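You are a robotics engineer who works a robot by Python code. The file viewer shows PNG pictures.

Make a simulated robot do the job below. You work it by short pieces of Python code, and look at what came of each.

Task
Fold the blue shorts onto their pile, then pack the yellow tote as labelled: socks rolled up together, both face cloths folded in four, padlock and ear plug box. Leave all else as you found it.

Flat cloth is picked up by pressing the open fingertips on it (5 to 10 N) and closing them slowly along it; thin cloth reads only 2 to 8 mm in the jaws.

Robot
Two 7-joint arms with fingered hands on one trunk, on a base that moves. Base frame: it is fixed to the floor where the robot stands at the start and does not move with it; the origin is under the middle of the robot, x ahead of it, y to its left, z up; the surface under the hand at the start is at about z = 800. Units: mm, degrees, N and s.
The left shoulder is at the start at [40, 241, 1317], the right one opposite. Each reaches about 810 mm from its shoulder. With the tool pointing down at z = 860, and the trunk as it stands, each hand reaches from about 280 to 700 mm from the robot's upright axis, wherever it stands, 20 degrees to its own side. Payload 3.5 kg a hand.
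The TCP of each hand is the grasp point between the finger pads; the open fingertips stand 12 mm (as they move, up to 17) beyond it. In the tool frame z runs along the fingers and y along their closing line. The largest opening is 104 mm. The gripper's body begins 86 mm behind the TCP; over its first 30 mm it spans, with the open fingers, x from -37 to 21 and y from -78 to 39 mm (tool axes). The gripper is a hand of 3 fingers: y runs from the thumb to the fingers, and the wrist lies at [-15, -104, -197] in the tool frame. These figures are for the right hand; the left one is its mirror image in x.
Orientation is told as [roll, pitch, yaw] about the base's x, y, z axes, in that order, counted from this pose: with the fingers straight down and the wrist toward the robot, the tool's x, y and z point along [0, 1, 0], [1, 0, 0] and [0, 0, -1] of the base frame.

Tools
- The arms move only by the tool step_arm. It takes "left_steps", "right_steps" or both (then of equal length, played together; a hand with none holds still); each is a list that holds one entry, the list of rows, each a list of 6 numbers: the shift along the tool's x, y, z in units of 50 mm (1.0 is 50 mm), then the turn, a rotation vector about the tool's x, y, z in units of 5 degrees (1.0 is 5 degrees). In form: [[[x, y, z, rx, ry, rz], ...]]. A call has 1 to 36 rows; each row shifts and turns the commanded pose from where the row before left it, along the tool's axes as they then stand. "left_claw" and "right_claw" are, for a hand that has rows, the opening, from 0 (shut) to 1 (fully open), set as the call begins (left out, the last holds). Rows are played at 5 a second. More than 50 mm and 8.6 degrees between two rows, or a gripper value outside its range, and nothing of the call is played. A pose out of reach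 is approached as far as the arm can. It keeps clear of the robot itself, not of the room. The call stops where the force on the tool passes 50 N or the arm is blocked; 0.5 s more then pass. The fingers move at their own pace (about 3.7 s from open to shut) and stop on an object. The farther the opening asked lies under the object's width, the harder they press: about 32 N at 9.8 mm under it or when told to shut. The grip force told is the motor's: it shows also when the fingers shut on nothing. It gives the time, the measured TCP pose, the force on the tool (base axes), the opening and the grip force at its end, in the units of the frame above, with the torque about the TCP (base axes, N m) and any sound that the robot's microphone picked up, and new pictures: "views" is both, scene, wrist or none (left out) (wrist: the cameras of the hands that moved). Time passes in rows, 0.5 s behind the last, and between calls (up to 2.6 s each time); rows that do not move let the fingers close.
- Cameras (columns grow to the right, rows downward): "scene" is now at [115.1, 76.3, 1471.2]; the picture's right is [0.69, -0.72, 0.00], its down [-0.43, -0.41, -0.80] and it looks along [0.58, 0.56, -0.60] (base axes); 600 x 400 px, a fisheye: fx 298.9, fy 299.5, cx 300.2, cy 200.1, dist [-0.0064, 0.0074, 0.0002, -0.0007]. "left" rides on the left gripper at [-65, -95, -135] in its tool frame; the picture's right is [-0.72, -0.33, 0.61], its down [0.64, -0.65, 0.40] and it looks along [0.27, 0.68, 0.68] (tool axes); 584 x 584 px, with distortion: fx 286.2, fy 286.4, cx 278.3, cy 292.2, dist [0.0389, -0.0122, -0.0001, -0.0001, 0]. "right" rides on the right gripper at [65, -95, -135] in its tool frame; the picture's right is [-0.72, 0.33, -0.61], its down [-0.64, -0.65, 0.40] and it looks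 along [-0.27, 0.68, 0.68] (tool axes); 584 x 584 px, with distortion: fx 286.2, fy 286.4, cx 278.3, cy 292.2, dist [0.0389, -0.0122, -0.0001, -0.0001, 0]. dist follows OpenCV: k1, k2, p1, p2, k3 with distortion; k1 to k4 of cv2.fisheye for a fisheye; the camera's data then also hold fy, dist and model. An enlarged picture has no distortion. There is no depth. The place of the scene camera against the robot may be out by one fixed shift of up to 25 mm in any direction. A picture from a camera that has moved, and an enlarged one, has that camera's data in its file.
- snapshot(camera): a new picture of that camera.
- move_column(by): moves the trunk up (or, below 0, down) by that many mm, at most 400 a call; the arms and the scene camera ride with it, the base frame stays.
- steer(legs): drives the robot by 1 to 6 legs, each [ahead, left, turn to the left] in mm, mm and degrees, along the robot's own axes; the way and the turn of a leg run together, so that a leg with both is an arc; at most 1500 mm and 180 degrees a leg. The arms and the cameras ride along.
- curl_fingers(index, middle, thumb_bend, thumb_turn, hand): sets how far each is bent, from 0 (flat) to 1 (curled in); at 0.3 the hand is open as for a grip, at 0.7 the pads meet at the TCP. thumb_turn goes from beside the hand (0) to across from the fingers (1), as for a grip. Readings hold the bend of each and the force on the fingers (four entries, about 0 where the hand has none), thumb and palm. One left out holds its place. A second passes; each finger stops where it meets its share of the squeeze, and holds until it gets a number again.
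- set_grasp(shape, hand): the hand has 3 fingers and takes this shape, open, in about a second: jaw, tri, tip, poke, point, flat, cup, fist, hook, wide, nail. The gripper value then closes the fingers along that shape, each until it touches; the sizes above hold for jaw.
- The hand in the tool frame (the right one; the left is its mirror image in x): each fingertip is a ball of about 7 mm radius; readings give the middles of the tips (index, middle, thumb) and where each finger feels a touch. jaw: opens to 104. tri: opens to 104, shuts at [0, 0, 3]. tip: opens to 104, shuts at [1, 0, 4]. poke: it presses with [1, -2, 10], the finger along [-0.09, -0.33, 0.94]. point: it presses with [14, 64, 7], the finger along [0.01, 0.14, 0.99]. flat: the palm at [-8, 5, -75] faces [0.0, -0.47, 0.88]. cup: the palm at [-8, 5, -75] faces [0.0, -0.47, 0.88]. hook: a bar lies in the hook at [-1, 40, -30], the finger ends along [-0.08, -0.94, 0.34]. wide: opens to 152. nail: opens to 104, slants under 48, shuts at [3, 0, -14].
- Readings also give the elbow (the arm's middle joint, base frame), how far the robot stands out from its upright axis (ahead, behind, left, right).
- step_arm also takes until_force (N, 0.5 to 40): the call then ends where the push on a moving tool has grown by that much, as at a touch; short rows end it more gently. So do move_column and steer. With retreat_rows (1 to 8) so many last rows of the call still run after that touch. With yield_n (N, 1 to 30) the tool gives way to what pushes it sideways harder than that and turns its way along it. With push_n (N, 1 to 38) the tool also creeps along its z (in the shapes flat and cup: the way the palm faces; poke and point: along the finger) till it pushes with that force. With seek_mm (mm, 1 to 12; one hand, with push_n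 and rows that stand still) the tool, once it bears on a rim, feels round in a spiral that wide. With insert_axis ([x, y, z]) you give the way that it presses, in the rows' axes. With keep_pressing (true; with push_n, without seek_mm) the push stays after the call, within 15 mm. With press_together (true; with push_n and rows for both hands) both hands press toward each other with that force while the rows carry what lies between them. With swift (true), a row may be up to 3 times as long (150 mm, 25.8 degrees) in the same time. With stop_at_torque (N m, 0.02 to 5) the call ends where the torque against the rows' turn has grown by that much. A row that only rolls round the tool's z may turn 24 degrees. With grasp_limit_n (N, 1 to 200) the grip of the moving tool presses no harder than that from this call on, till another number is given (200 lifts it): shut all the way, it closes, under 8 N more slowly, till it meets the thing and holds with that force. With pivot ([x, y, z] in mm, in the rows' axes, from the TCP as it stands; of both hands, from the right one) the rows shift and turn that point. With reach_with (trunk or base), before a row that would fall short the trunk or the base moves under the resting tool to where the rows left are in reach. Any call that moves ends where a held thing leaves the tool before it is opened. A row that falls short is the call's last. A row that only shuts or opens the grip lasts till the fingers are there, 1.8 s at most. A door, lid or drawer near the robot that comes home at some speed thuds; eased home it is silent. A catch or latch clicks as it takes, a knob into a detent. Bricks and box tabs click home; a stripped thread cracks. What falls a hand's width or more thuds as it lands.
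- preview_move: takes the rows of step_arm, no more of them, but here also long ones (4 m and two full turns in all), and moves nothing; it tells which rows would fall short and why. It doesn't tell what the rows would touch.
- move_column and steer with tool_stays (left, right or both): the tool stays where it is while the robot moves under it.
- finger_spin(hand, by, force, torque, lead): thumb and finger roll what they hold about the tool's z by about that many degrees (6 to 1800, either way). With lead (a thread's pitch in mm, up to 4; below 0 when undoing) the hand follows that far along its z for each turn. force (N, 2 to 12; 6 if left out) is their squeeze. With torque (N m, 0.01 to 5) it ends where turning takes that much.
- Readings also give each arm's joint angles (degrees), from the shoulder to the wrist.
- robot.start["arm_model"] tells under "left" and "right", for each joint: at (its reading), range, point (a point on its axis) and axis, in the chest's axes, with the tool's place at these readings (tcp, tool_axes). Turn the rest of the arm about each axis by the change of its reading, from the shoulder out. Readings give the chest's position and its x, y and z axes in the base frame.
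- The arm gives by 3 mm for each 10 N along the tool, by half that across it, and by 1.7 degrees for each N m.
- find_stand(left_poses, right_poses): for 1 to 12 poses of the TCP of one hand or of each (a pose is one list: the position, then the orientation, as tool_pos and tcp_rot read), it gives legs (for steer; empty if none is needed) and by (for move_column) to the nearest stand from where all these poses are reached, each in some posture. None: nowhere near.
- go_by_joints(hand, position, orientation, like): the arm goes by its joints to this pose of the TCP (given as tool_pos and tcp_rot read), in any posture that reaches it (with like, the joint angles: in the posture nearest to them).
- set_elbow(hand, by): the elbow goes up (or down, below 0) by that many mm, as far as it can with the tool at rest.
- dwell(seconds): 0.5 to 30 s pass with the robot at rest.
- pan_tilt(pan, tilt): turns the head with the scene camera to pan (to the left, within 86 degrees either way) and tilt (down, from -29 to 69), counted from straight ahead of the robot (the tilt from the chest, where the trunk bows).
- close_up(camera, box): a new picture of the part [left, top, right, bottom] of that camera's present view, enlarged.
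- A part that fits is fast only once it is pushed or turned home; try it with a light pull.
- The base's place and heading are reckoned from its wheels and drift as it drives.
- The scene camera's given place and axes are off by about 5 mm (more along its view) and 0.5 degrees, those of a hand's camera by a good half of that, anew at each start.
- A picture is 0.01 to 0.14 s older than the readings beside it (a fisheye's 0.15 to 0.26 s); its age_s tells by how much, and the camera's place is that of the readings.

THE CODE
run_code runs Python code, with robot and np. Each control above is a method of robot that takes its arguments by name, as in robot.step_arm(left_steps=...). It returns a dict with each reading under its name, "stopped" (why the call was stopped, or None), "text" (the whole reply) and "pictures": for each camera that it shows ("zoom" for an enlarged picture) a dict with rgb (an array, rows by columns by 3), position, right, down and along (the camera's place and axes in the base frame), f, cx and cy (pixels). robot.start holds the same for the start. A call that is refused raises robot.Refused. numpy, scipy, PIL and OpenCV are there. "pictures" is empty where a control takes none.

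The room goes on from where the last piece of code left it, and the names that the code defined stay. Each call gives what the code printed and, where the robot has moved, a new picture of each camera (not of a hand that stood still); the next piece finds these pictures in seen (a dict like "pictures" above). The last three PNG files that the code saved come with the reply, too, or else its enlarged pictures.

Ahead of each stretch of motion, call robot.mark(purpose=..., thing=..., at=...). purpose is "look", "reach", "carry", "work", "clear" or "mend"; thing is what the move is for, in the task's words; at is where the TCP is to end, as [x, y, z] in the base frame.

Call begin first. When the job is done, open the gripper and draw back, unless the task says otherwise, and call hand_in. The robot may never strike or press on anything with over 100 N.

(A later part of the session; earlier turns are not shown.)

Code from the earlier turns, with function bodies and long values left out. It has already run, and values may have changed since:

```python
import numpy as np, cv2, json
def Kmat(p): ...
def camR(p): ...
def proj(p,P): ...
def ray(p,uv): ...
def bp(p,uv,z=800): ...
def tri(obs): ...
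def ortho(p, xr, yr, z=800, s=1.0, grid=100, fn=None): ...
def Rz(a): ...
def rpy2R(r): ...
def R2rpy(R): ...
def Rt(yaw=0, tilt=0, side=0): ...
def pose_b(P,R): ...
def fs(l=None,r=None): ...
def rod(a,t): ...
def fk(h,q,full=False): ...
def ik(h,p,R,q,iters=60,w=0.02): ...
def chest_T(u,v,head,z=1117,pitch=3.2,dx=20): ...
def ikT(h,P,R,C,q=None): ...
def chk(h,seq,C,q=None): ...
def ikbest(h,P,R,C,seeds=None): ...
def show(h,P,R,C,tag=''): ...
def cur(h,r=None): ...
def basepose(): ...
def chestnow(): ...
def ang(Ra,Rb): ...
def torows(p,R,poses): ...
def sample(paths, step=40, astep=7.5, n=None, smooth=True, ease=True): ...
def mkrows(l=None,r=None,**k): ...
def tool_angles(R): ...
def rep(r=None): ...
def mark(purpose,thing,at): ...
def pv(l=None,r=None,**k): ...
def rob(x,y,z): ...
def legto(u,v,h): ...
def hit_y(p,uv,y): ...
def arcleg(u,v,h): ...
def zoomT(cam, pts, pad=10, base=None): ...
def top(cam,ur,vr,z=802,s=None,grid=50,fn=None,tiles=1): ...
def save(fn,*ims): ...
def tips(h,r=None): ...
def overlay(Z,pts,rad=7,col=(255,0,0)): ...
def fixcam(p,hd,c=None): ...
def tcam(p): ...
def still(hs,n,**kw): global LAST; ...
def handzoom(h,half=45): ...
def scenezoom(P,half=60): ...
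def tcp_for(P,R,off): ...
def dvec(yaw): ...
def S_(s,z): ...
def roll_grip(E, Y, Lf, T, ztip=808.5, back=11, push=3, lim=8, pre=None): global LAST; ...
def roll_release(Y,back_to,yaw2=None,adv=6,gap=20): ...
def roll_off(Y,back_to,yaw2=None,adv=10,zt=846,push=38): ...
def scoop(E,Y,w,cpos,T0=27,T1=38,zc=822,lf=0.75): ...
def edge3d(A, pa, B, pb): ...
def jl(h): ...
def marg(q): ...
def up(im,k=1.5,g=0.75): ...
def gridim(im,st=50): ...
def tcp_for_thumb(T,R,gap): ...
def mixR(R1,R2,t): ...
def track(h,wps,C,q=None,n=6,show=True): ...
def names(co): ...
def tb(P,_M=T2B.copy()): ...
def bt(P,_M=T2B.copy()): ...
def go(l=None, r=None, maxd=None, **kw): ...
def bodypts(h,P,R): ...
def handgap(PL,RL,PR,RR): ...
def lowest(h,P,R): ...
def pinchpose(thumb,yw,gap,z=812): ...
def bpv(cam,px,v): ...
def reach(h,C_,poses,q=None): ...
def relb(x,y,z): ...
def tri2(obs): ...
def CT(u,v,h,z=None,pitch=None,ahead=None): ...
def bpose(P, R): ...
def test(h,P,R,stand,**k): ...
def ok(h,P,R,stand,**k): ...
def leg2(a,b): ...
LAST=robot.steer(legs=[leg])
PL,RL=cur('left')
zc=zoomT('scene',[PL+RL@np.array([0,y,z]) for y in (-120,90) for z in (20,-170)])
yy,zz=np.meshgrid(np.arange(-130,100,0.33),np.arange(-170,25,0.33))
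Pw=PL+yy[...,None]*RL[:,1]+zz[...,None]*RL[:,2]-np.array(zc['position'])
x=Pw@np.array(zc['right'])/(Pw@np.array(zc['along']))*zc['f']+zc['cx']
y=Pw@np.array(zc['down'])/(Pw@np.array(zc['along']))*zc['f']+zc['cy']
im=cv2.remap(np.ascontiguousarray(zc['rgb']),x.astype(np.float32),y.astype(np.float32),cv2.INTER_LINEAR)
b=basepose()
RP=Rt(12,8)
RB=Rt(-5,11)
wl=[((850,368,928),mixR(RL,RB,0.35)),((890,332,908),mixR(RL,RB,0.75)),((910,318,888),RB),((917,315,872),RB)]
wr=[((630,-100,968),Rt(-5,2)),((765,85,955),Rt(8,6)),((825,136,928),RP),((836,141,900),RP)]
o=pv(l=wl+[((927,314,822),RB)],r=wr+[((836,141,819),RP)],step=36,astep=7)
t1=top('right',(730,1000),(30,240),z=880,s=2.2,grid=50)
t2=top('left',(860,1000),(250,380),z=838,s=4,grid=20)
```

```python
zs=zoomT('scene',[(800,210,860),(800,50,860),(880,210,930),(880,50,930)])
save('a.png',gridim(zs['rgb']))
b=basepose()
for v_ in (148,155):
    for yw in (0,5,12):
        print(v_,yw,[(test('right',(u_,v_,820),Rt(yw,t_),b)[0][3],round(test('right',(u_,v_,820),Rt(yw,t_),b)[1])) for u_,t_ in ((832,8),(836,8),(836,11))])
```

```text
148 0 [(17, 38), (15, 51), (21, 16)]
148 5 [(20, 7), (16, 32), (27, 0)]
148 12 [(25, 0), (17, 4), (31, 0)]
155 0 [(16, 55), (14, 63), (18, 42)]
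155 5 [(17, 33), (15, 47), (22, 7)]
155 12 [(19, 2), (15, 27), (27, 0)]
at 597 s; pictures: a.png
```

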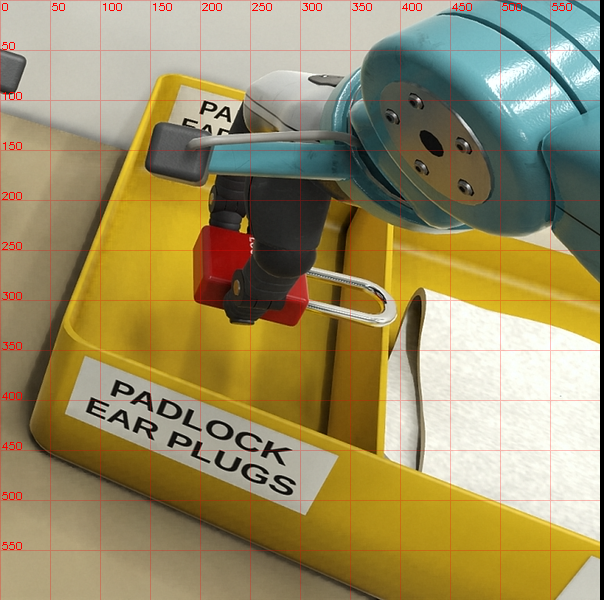

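```python
print('shackle end',np.round(bp(zs,(396,310),897)),'body left',np.round(bp(zs,(193,290),890)),np.round(bp(zs,(200,228),908)))
for z_ in (870,875,880): print('divider',z_,np.round(bp(zs,(386,400),z_)),np.round(bp(zs,(391,250),z_)))
print('divider foot',np.round(bp(zs,(325,400),803)))
print('left wall rim',np.round(bp(zs,(72,320),880)),np.round(bp(zs,(120,190),880)),'front rim',np.round(bp(zs,(250,412),880)))
PR,RR=cur('right')
for cand in [((833,153,819),Rt(14,9)),((833,155,819),Rt(12,10)),((833,153,819),Rt(18,9))]:
    o=pv(r=[((834,cand[0][1],893),cand[1]),cand],step=14); print(cand[0],o['text'][:150].replace('\n',' | '))
```

```text
shackle end [[842.  74. 897.]] body left [[814. 153. 890.]] [[839. 158. 908.]]
divider 870 [[811.  67. 870.]] [[931.  70. 870.]]
divider 875 [[805.  69. 875.]] [[923.  71. 875.]]
divider 880 [[799.  70. 880.]] [[915.  73. 880.]]
divider foot [[876.  75. 803.]]
left wall rim [[772. 196. 880.]] [[890. 199. 880.]] front rim [[758. 119. 880.]]
8 rows: every row is in reach
right fingertips at the last pose, as now bent (base frame): [[724.0, 480.0, 818.0], [735.0, 467.0, 818.0], [690.0, 449.0, 813.0]]
(833, 153, 819) every row is in reach | right fingertips at the last pose, as now bent (base frame): [[724.0, 480.0, 818.0], [735.0, 467.0, 818.0], [690.0, 449.0, 813.0
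8 rows: every row is in reach
right fingertips at the last pose, as now bent (base frame): [[723.0, 482.0, 818.0], [734.0, 468.0, 819.0], [689.0, 452.0, 812.0]]
(833, 155, 819) every row is in reach | right fingertips at the last pose, as now bent (base frame): [[723.0, 482.0, 818.0], [734.0, 468.0, 819.0], [689.0, 452.0, 812.0
8 rows: every row is in reach
right fingertips at the last pose, as now bent (base frame): [[723.0, 481.0, 818.0], [734.0, 469.0, 818.0], [691.0, 448.0, 813.0]]
(833, 153, 819) every row is in reach | right fingertips at the last pose, as now bent (base frame): [[723.0, 481.0, 818.0], [734.0, 469.0, 818.0], [691.0, 448.0, 813.0
at 597 s; pictures: scene
```

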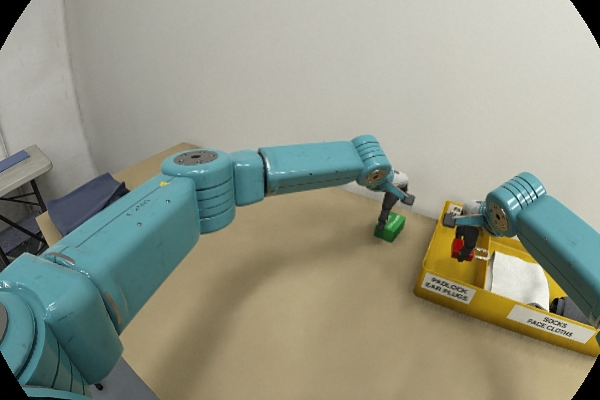

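```python
RP=Rt(12,9)
mark('carry','padlock',[835,155,820])
go(l=[((920,314,858),RB),((928,314,825),RB)],r=[((835,154,888),RP),((835,155,832),RP)],step=14,quiet=True); print(LAST['stopped'])
go(r=[((835,155,815),RP)],step=3,until_force=4,views='both')
save('a.png',handzoom('right',110),handzoom('left',110))
```

```text
None
t 600.9 stopped: stopped in row 7 (right hand): the force on the tool changed by as much as was asked; the commanded pose now lies on the row's line, as far along as the tool got | base [119.6 126.8  -8.1]
left [928.  314.9 824.6] rpy [  0.1 -10.9  -5.1] F [-0.5 -0.7  0.2] gap 96.5 grip 0.1 ff [0.0, 0.0, 0.0, 0.1, 0.0, 0.0] 
    q [ 90.  32. -86.  53.  55. -39.  39.] elb [ 536.  448. 1045.]
right [835.1 155.  821.9] rpy [-0.1 -9.3 12. ] F [0.1 0.4 1.9] gap 28.7 grip 28.7 ff [18.1, 10.2, 0.0, 0.0, 28.6, 0.1] 
    q [ 91. -23. -93.  20.  59. -40.  37.] elb [ 465.  -21. 1049.]
['right_touch: [[5.0, 18.5, 4.2], [-12.4, 17.2, 3.5], [-1.6, -19.9, 1.3]]', "right joints allow a turn about the tool's z of: [0.0, -10.0]", 'stops so far: 1']
at 601 s; pictures: scene, right, left, a.png
```

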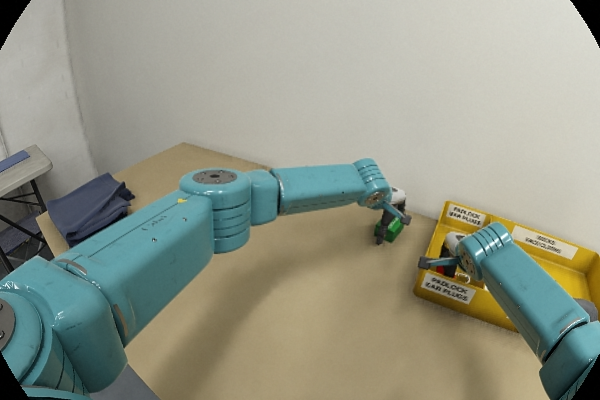

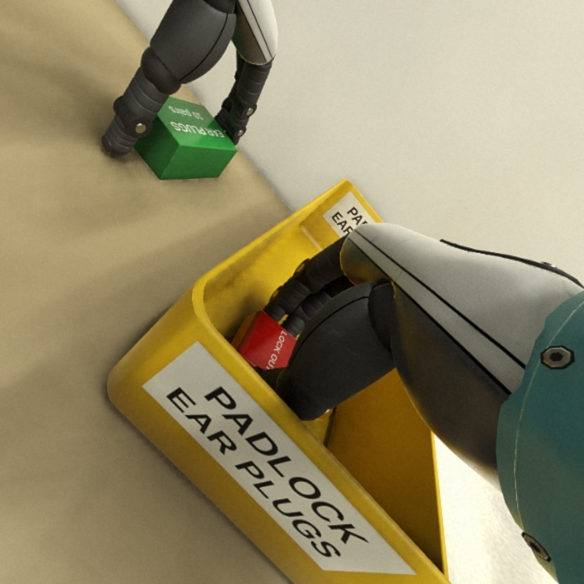

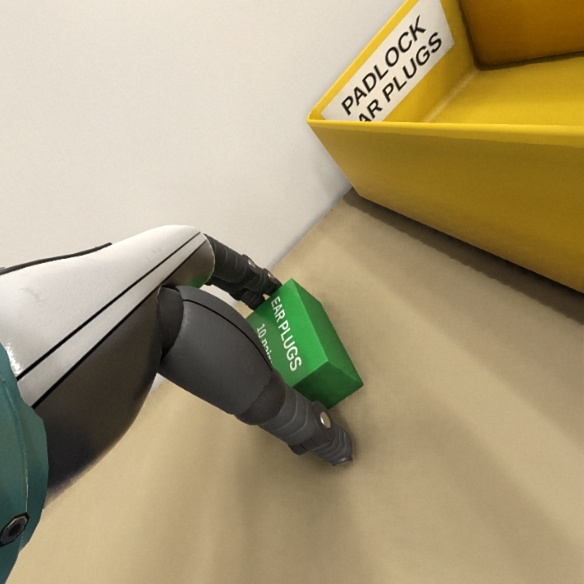

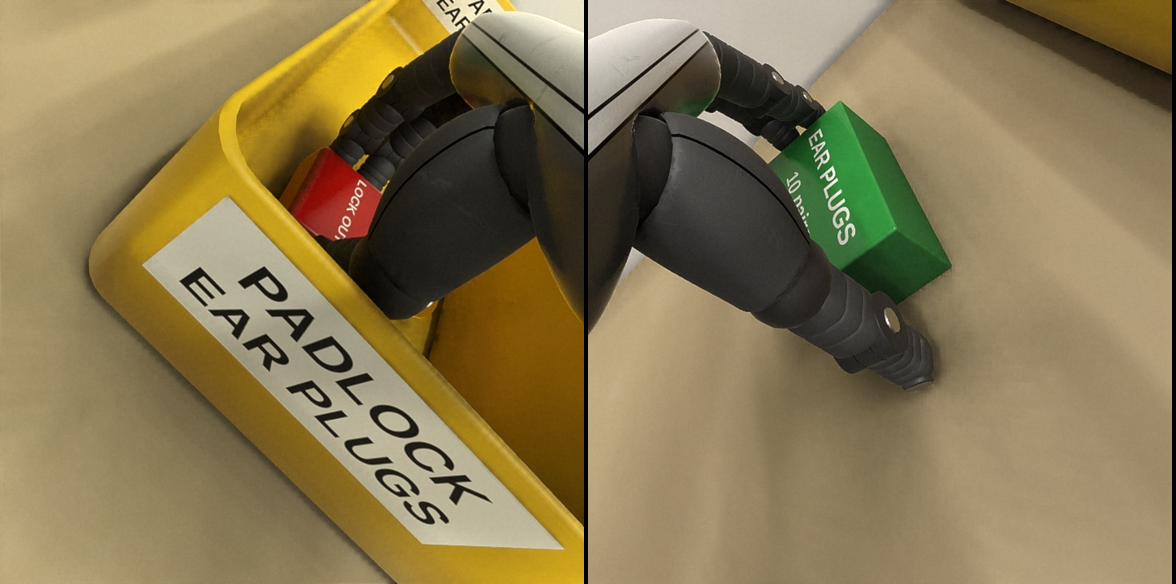

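```python
mark('reach','ear plug box (right hand lets go of the padlock)',[928,314,825])
still(['left','right'],6,left_claw=0.55,right_claw=0.46,grasp_limit_n=12,views='wrist'); rep()
print(tips('left'))
save('a.png',handzoom('right',110),handzoom('left',110))
```

```text
t 603.0 stopped: None | base [119.6 126.8  -8.1]
left [928.2 314.9 824.7] rpy [  0.1 -10.9  -5.1] F [-0.5 -0.8 -0.1] gap 71.2 grip 12.2 ff [6.1, 4.6, 0.0, 0.1, 10.7, 0.0] 
    q [ 90.  32. -86.  53.  55. -39.  39.] elb [ 536.  448. 1045.]
right [835.4 154.9 821.8] rpy [-0.2 -9.3 12.1] F [0.9 0.3 0.9] gap 47.3 grip 0.1 ff [0.0, 0.0, 0.0, 0.1, 0.3, 0.0] 
    q [ 91. -23. -93.  20.  59. -40.  37.] elb [ 465.  -21. 1048.]
['left_mean force: [-0.07, -1.04, -0.13]', 'left_touch: [[-5.4, 38.6, 0.9], [10.3, 38.9, 3.1], [0.1, -36.7, 4.0]]', 'right_mean force: [0.69, 0.47, 1.15]', "left joints allow a turn about the tool's z of: [10.0, -50.0]", "right joints allow a turn about the tool's z of: [0.0, -10.0]", 'stops so far: 1']
[[969.6 304.9 829.3]
 [974.  321.5 828.5]
 [887.5 318.8 813.7]]
at 603 s; pictures: scene, right, left, a.png
```

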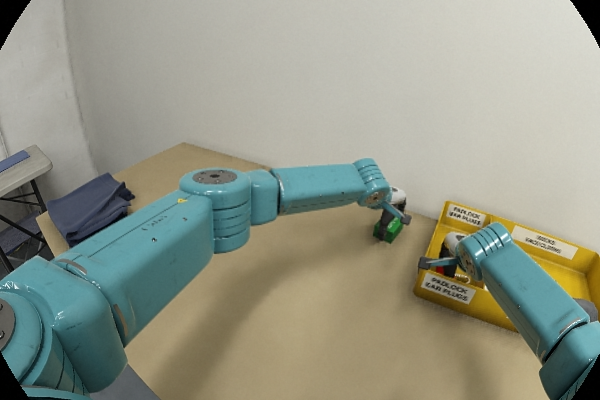

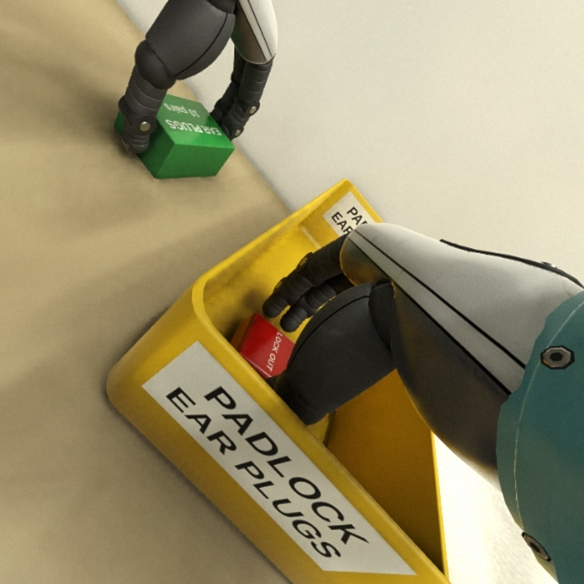

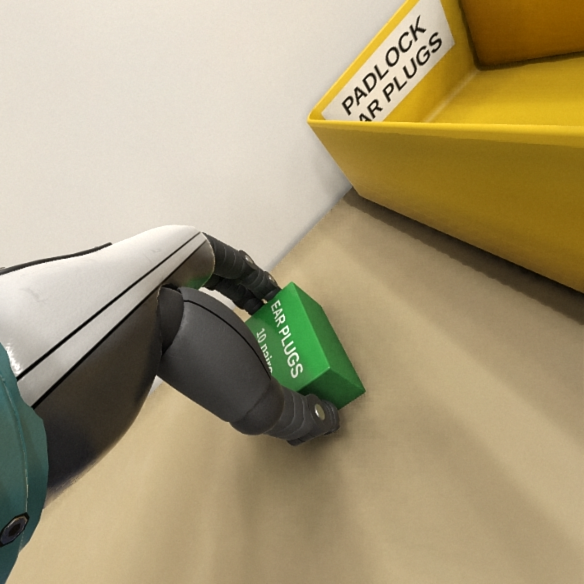

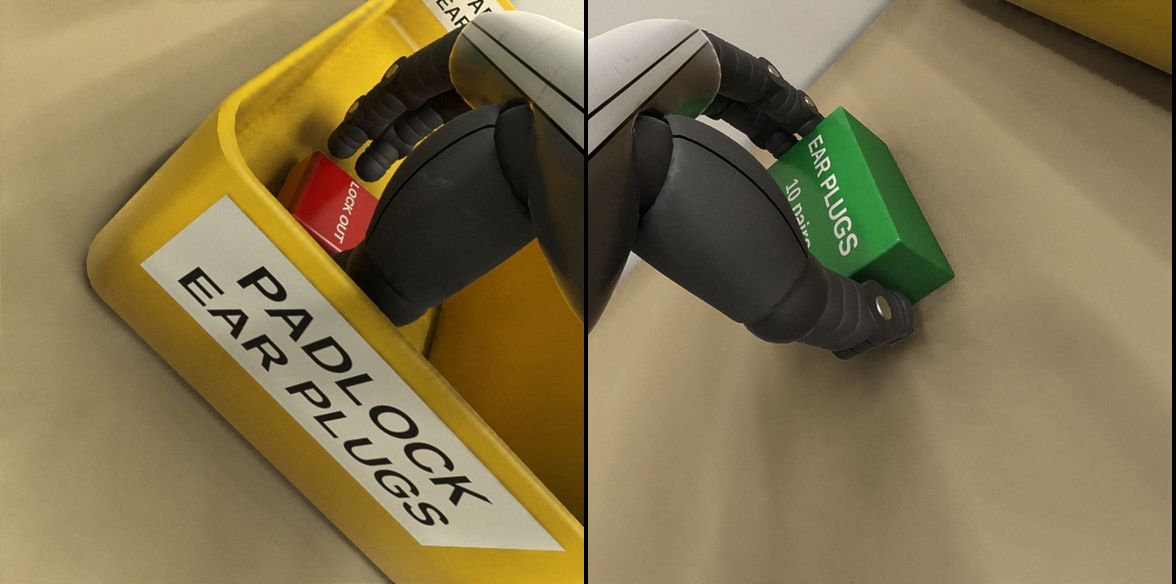

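```python
RB2=Rt(-2,12)
wr=[((837,154,860),RP),((834,148,915),RP),((760,50,952),Rt(8,8)),((650,-90,962),Rt(0,4)),((570,-170,960),Rt(-8,2))]
wl=[((928,315,850),RB),((927,314,895),RB),((927,303,925),RB),((927,220,931),mixR(RB,RB2,.5)),((928,140,917),RB2)]
print([round(handgap(np.array(a_[0],float),a_[1],np.array(b_[0],float),b_[1])) for a_,b_ in zip(wl,wr)])
o=pv(l=wl+[((928,139,826),RB2)],r=wr+[wr[-1]],step=24,astep=6); print(o['text'][:200])
if 'short' not in o['text']:
    mark('carry','ear plug box',[928,140,917])
    go(l=wl,r=wr,step=24,astep=6,views='both')
    t1=top('left',(740,1060),(40,240),z=815,s=2.2,grid=50)
    zs=zoomT('scene',[(760,220,800),(760,50,800),(1040,220,930),(1040,50,930)])
    save('a.png',t1,zs['rgb'])
```

```text
[48, 49, 142, 234, 281]
29 rows: every row is in reach
left fingertips at the last pose, as now bent (base frame): [[844.0, 498.0, 831.0], [839.0, 514.0, 832.0], [764.0, 474.0, 815.0]]
right fingertips at the last pose, as now bent (base frame): [[619.0, 78.0, 957.0], [624.0, 61.0, 957.0], [559.0, 56.0, 956.0]]
every row is in reach
left fingertips at the last pose, as now bent (base frame): [[844.0, 498.0, 831.0], [839.0, 514.0, 832.0], [764.0, 474.0, 815.0]]
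right fingertips at the last pose, as now bent (
t 608.5 stopped: None | base [119.6 126.8  -8.1]
left [927.6 139.3 916.7] rpy [ -0.2 -12.1  -2. ] F [-0.5 -0.3 -0.5] gap 71.2 grip 11.5 ff [6.1, 4.4, 0.1, 0.1, 10.7, 0.0] 
    q [ 99.   8. -84.  41.  48. -55.  51.] elb [ 556.  322. 1087.]
right [ 569.5 -170.3  959.7] rpy [ 0.  -2.  -8.3] F [0.7 1.3 0.9] gap 47.3 grip 0.0 ff [0.0, 0.2, 0.0, 0.1, 0.0, 0.1] 
    q [111.  64. -88. 134.  62. -82.  73.] elb [ 307. -403. 1129.]
['left_touch: [[-5.9, 39.5, 0.9], [10.7, 39.1, 3.0], [0.0, -36.5, 3.9]]', "left joints allow a turn about the tool's z of: [30.0, -20.0]", "right joints allow a turn about the tool's z of: [130.0, -230.0]", 'stops so far: 1']
at 609 s; pictures: scene, right, left, a.png
```

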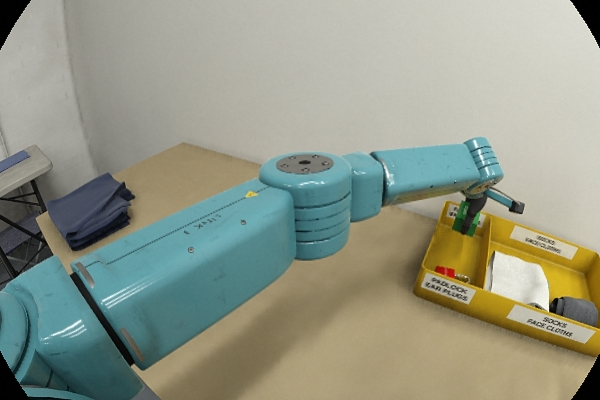

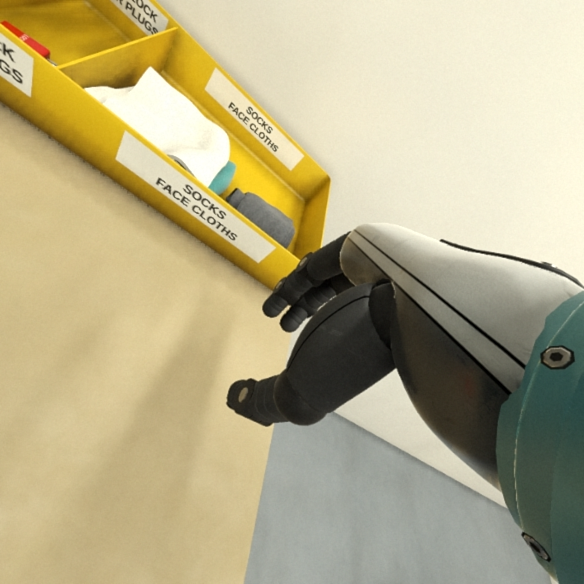

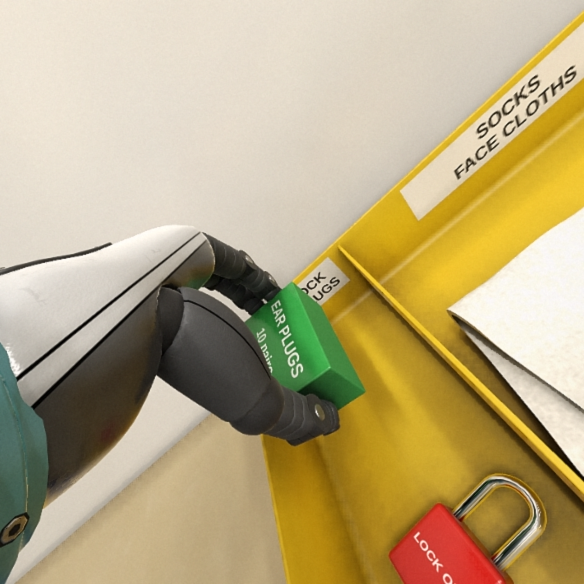

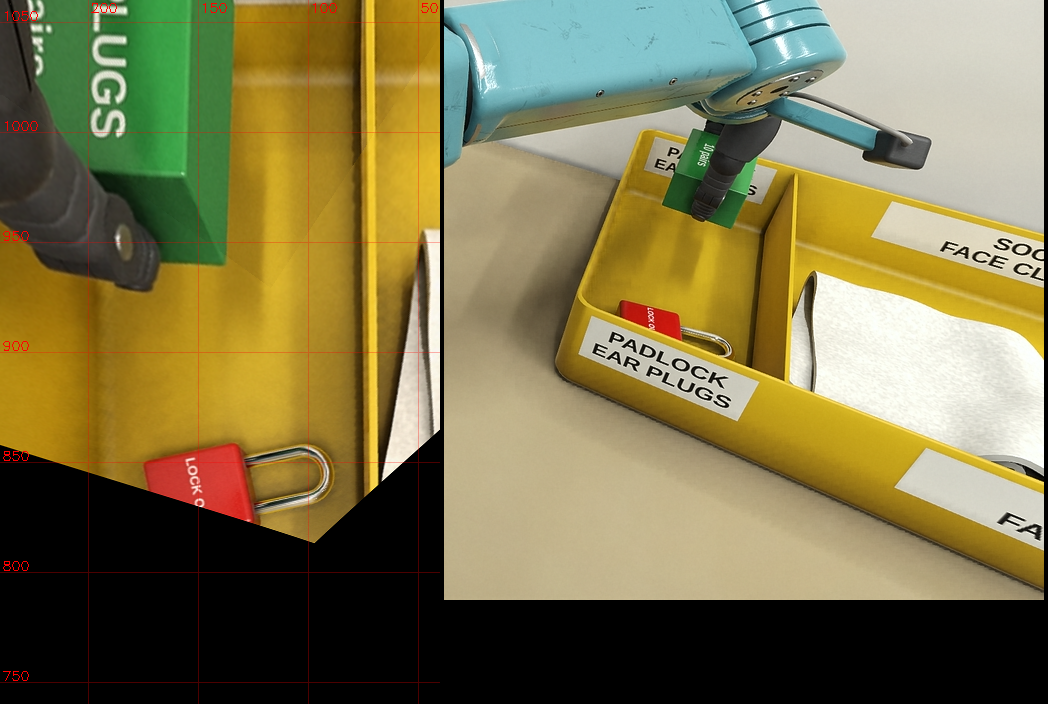

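```python
mark('carry','ear plug box',[929,139,828])
go(l=[((929,139,838),RB2)],step=15,quiet=True); print(LAST['stopped'])
go(l=[((929,139,821),RB2)],step=3,until_force=4)
P,R=cur('left')
if 823<P[2]<833:
    mark('clear','ear plug box',[620,330,965])
    still(['left'],3,left_claw=0.83); print(LAST['left_finger_gap'],LAST['left_finger forces'])
    wl=[((929,139,862),RB2),((924,143,915),RB2),((850,190,955),Rt(-8,10)),((720,280,968),Rt(-20,5)),((620,340,965),Rt(-28,2))]
    o=pv(l=wl,step=28,astep=6); print(o['text'][:40])
    go(l=wl,step=28,astep=6,views='both')
    zs=zoomT('scene',[(760,220,800),(760,-280,800),(1045,220,890),(1045,-280,890)])
    save('a.png',zs['rgb'])
```

```text
None
t 612.3 stopped: stopped in row 7 (left hand): the force on the tool changed by as much as was asked; the commanded pose now lies on the row's line, as far along as the tool got | base [119.6 126.8  -8.1]
left [929.2 139.5 828.5] rpy [  0.2 -11.7  -2.1] F [-0.1  0.2  1.2] gap 70.5 grip 11.8 ff [5.7, 4.4, 0.1, 0.1, 10.0, 0.0] 
    q [ 91.   3. -87.  30.  46. -44.  51.] elb [ 547.  295. 1046.]
right [ 569.5 -170.2  960. ] rpy [-0.1 -1.9 -8.3] F [0.7 1.  0.4] gap 47.3 grip 0.1 ff [0.0, 0.0, 0.0, 0.0, 0.0, 0.0] 
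    q [111.  64. -88. 134.  62. -82.  73.] elb [ 307. -403. 1129.]
['left_touch: [[-6.5, 39.0, 1.1], [11.7, 39.0, 3.0], [0.0, -35.4, 4.6]]', "left joints allow a turn about the tool's z of: [20.0, -10.0]", 'stops so far: 1']
86.5 [0.0, 0.1, 0.0, 0.0, 0.0, 0.1]
19 rows: every row is in reach
left fingertips at the last pose, as now bent (base frame): [[490.0, 541.0, 963.0], [492.0, 559.0, 963.0], [389.0, 557.0, 960.0]]
every row is in reach
left fingertips at
t 618.1 stopped: None | base [119.7 126.7  -8.1]
left [619.1 338.7 965.5] rpy [  0.2  -2.2 -27.9] F [ 0.2 -0.9 -0.4] gap 86.3 grip 0.1 ff [0.0, 0.0, 0.0, 0.0, 0.0, 0.0] 
    q [102.  81. -77. 133.  76. -66.  36.] elb [ 369.  630. 1112.]
right [ 569.7 -170.4  960. ] rpy [ 0.  -1.9 -8.3] F [ 0.2  0.7 -0.3] gap 47.3 grip 0.1 ff [0.0, 0.1, 0.0, 0.0, 0.0, 0.0] 
    q [111.  64. -89. 134.  62. -81.  73.] elb [ 306. -403. 1131.]
["left joints allow a turn about the tool's z of: [200.0, -130.0]", 'stops so far: 1']
at 618 s; pictures: scene, left, a.png
```

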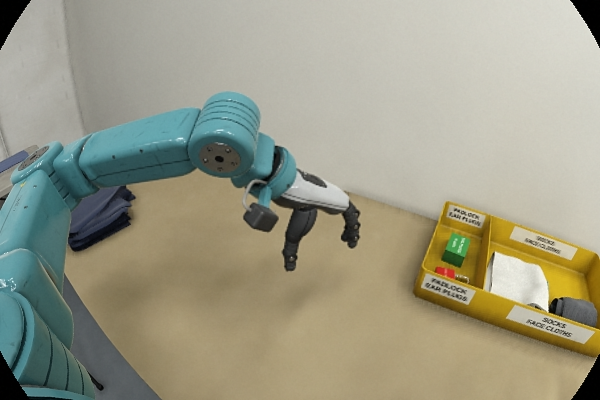

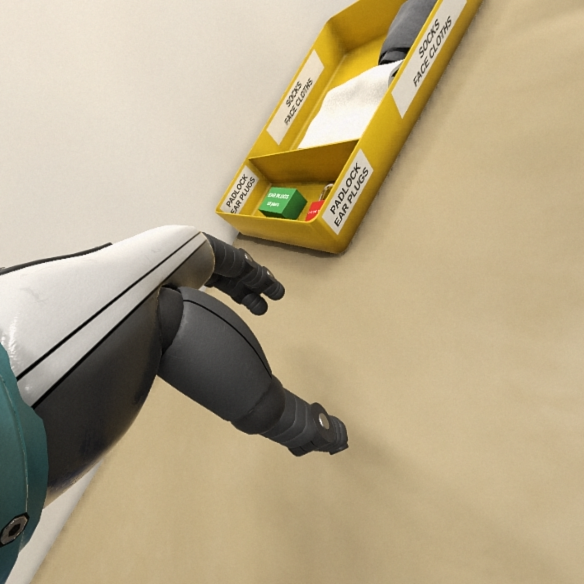

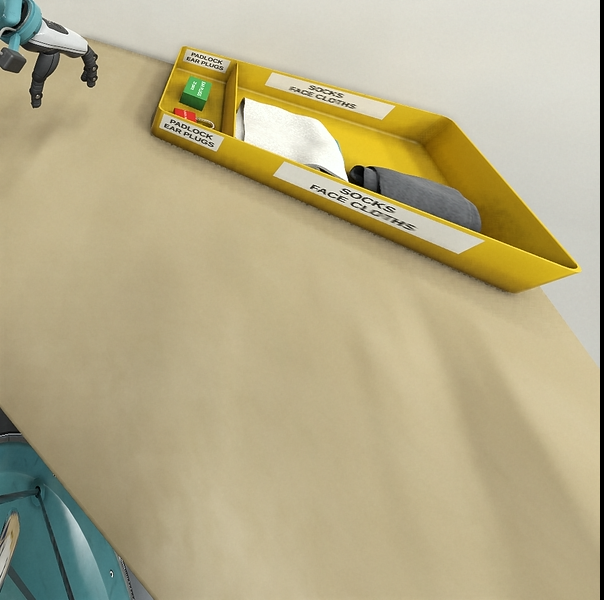

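```python
c1=robot.close_up(camera='scene',box=[410,190,599,360])['pictures']['zoom']['rgb']
c2=robot.close_up(camera='scene',box=[40,160,150,270])['pictures']['zoom']['rgb']
c3=robot.close_up(camera='right',box=[60,20,340,300])['pictures']['zoom']['rgb']
c4=robot.close_up(camera='left',box=[210,0,470,260])['pictures']['zoom']['rgb']
save('a.png',c1,c2); save('b.png',c3,c4)
```

```text
at 618 s; pictures: a.png, b.png
```

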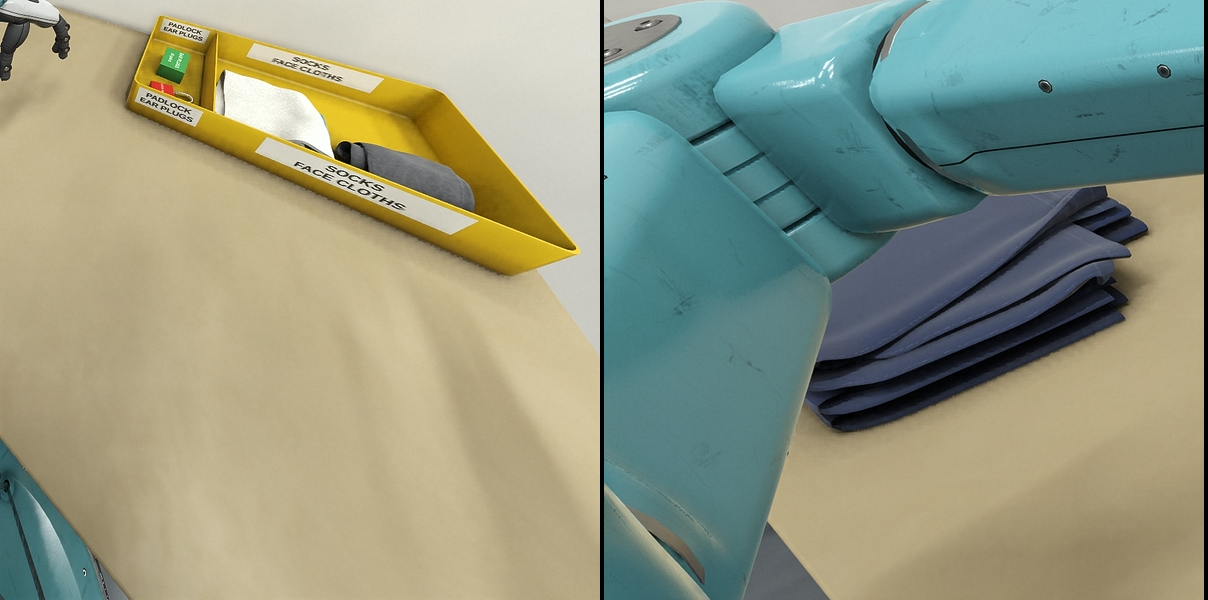

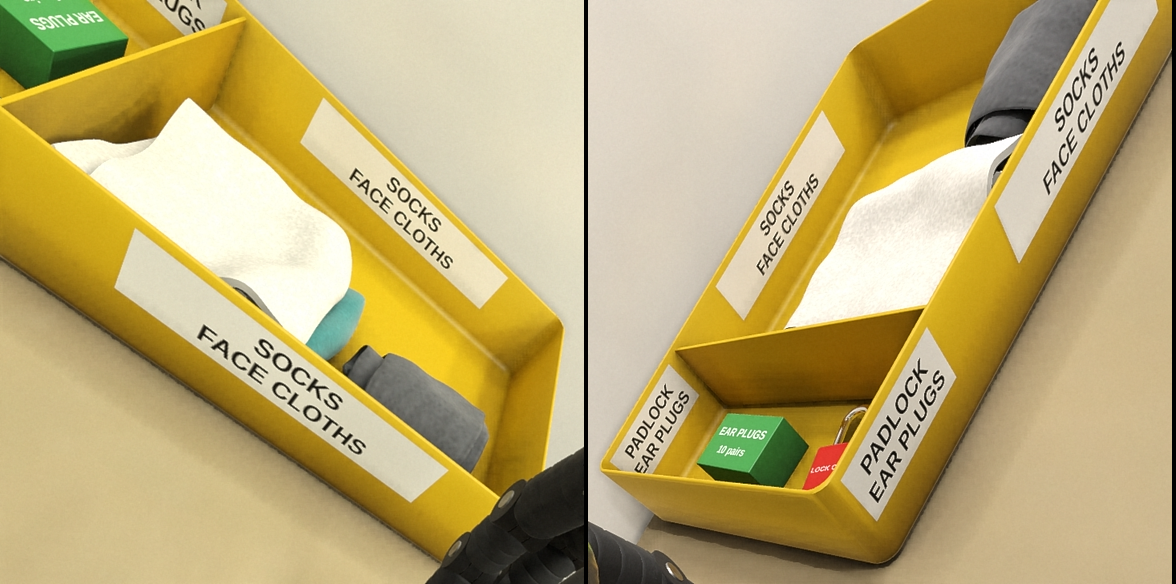

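Request:
hand_in()

```text
Handed in.
```

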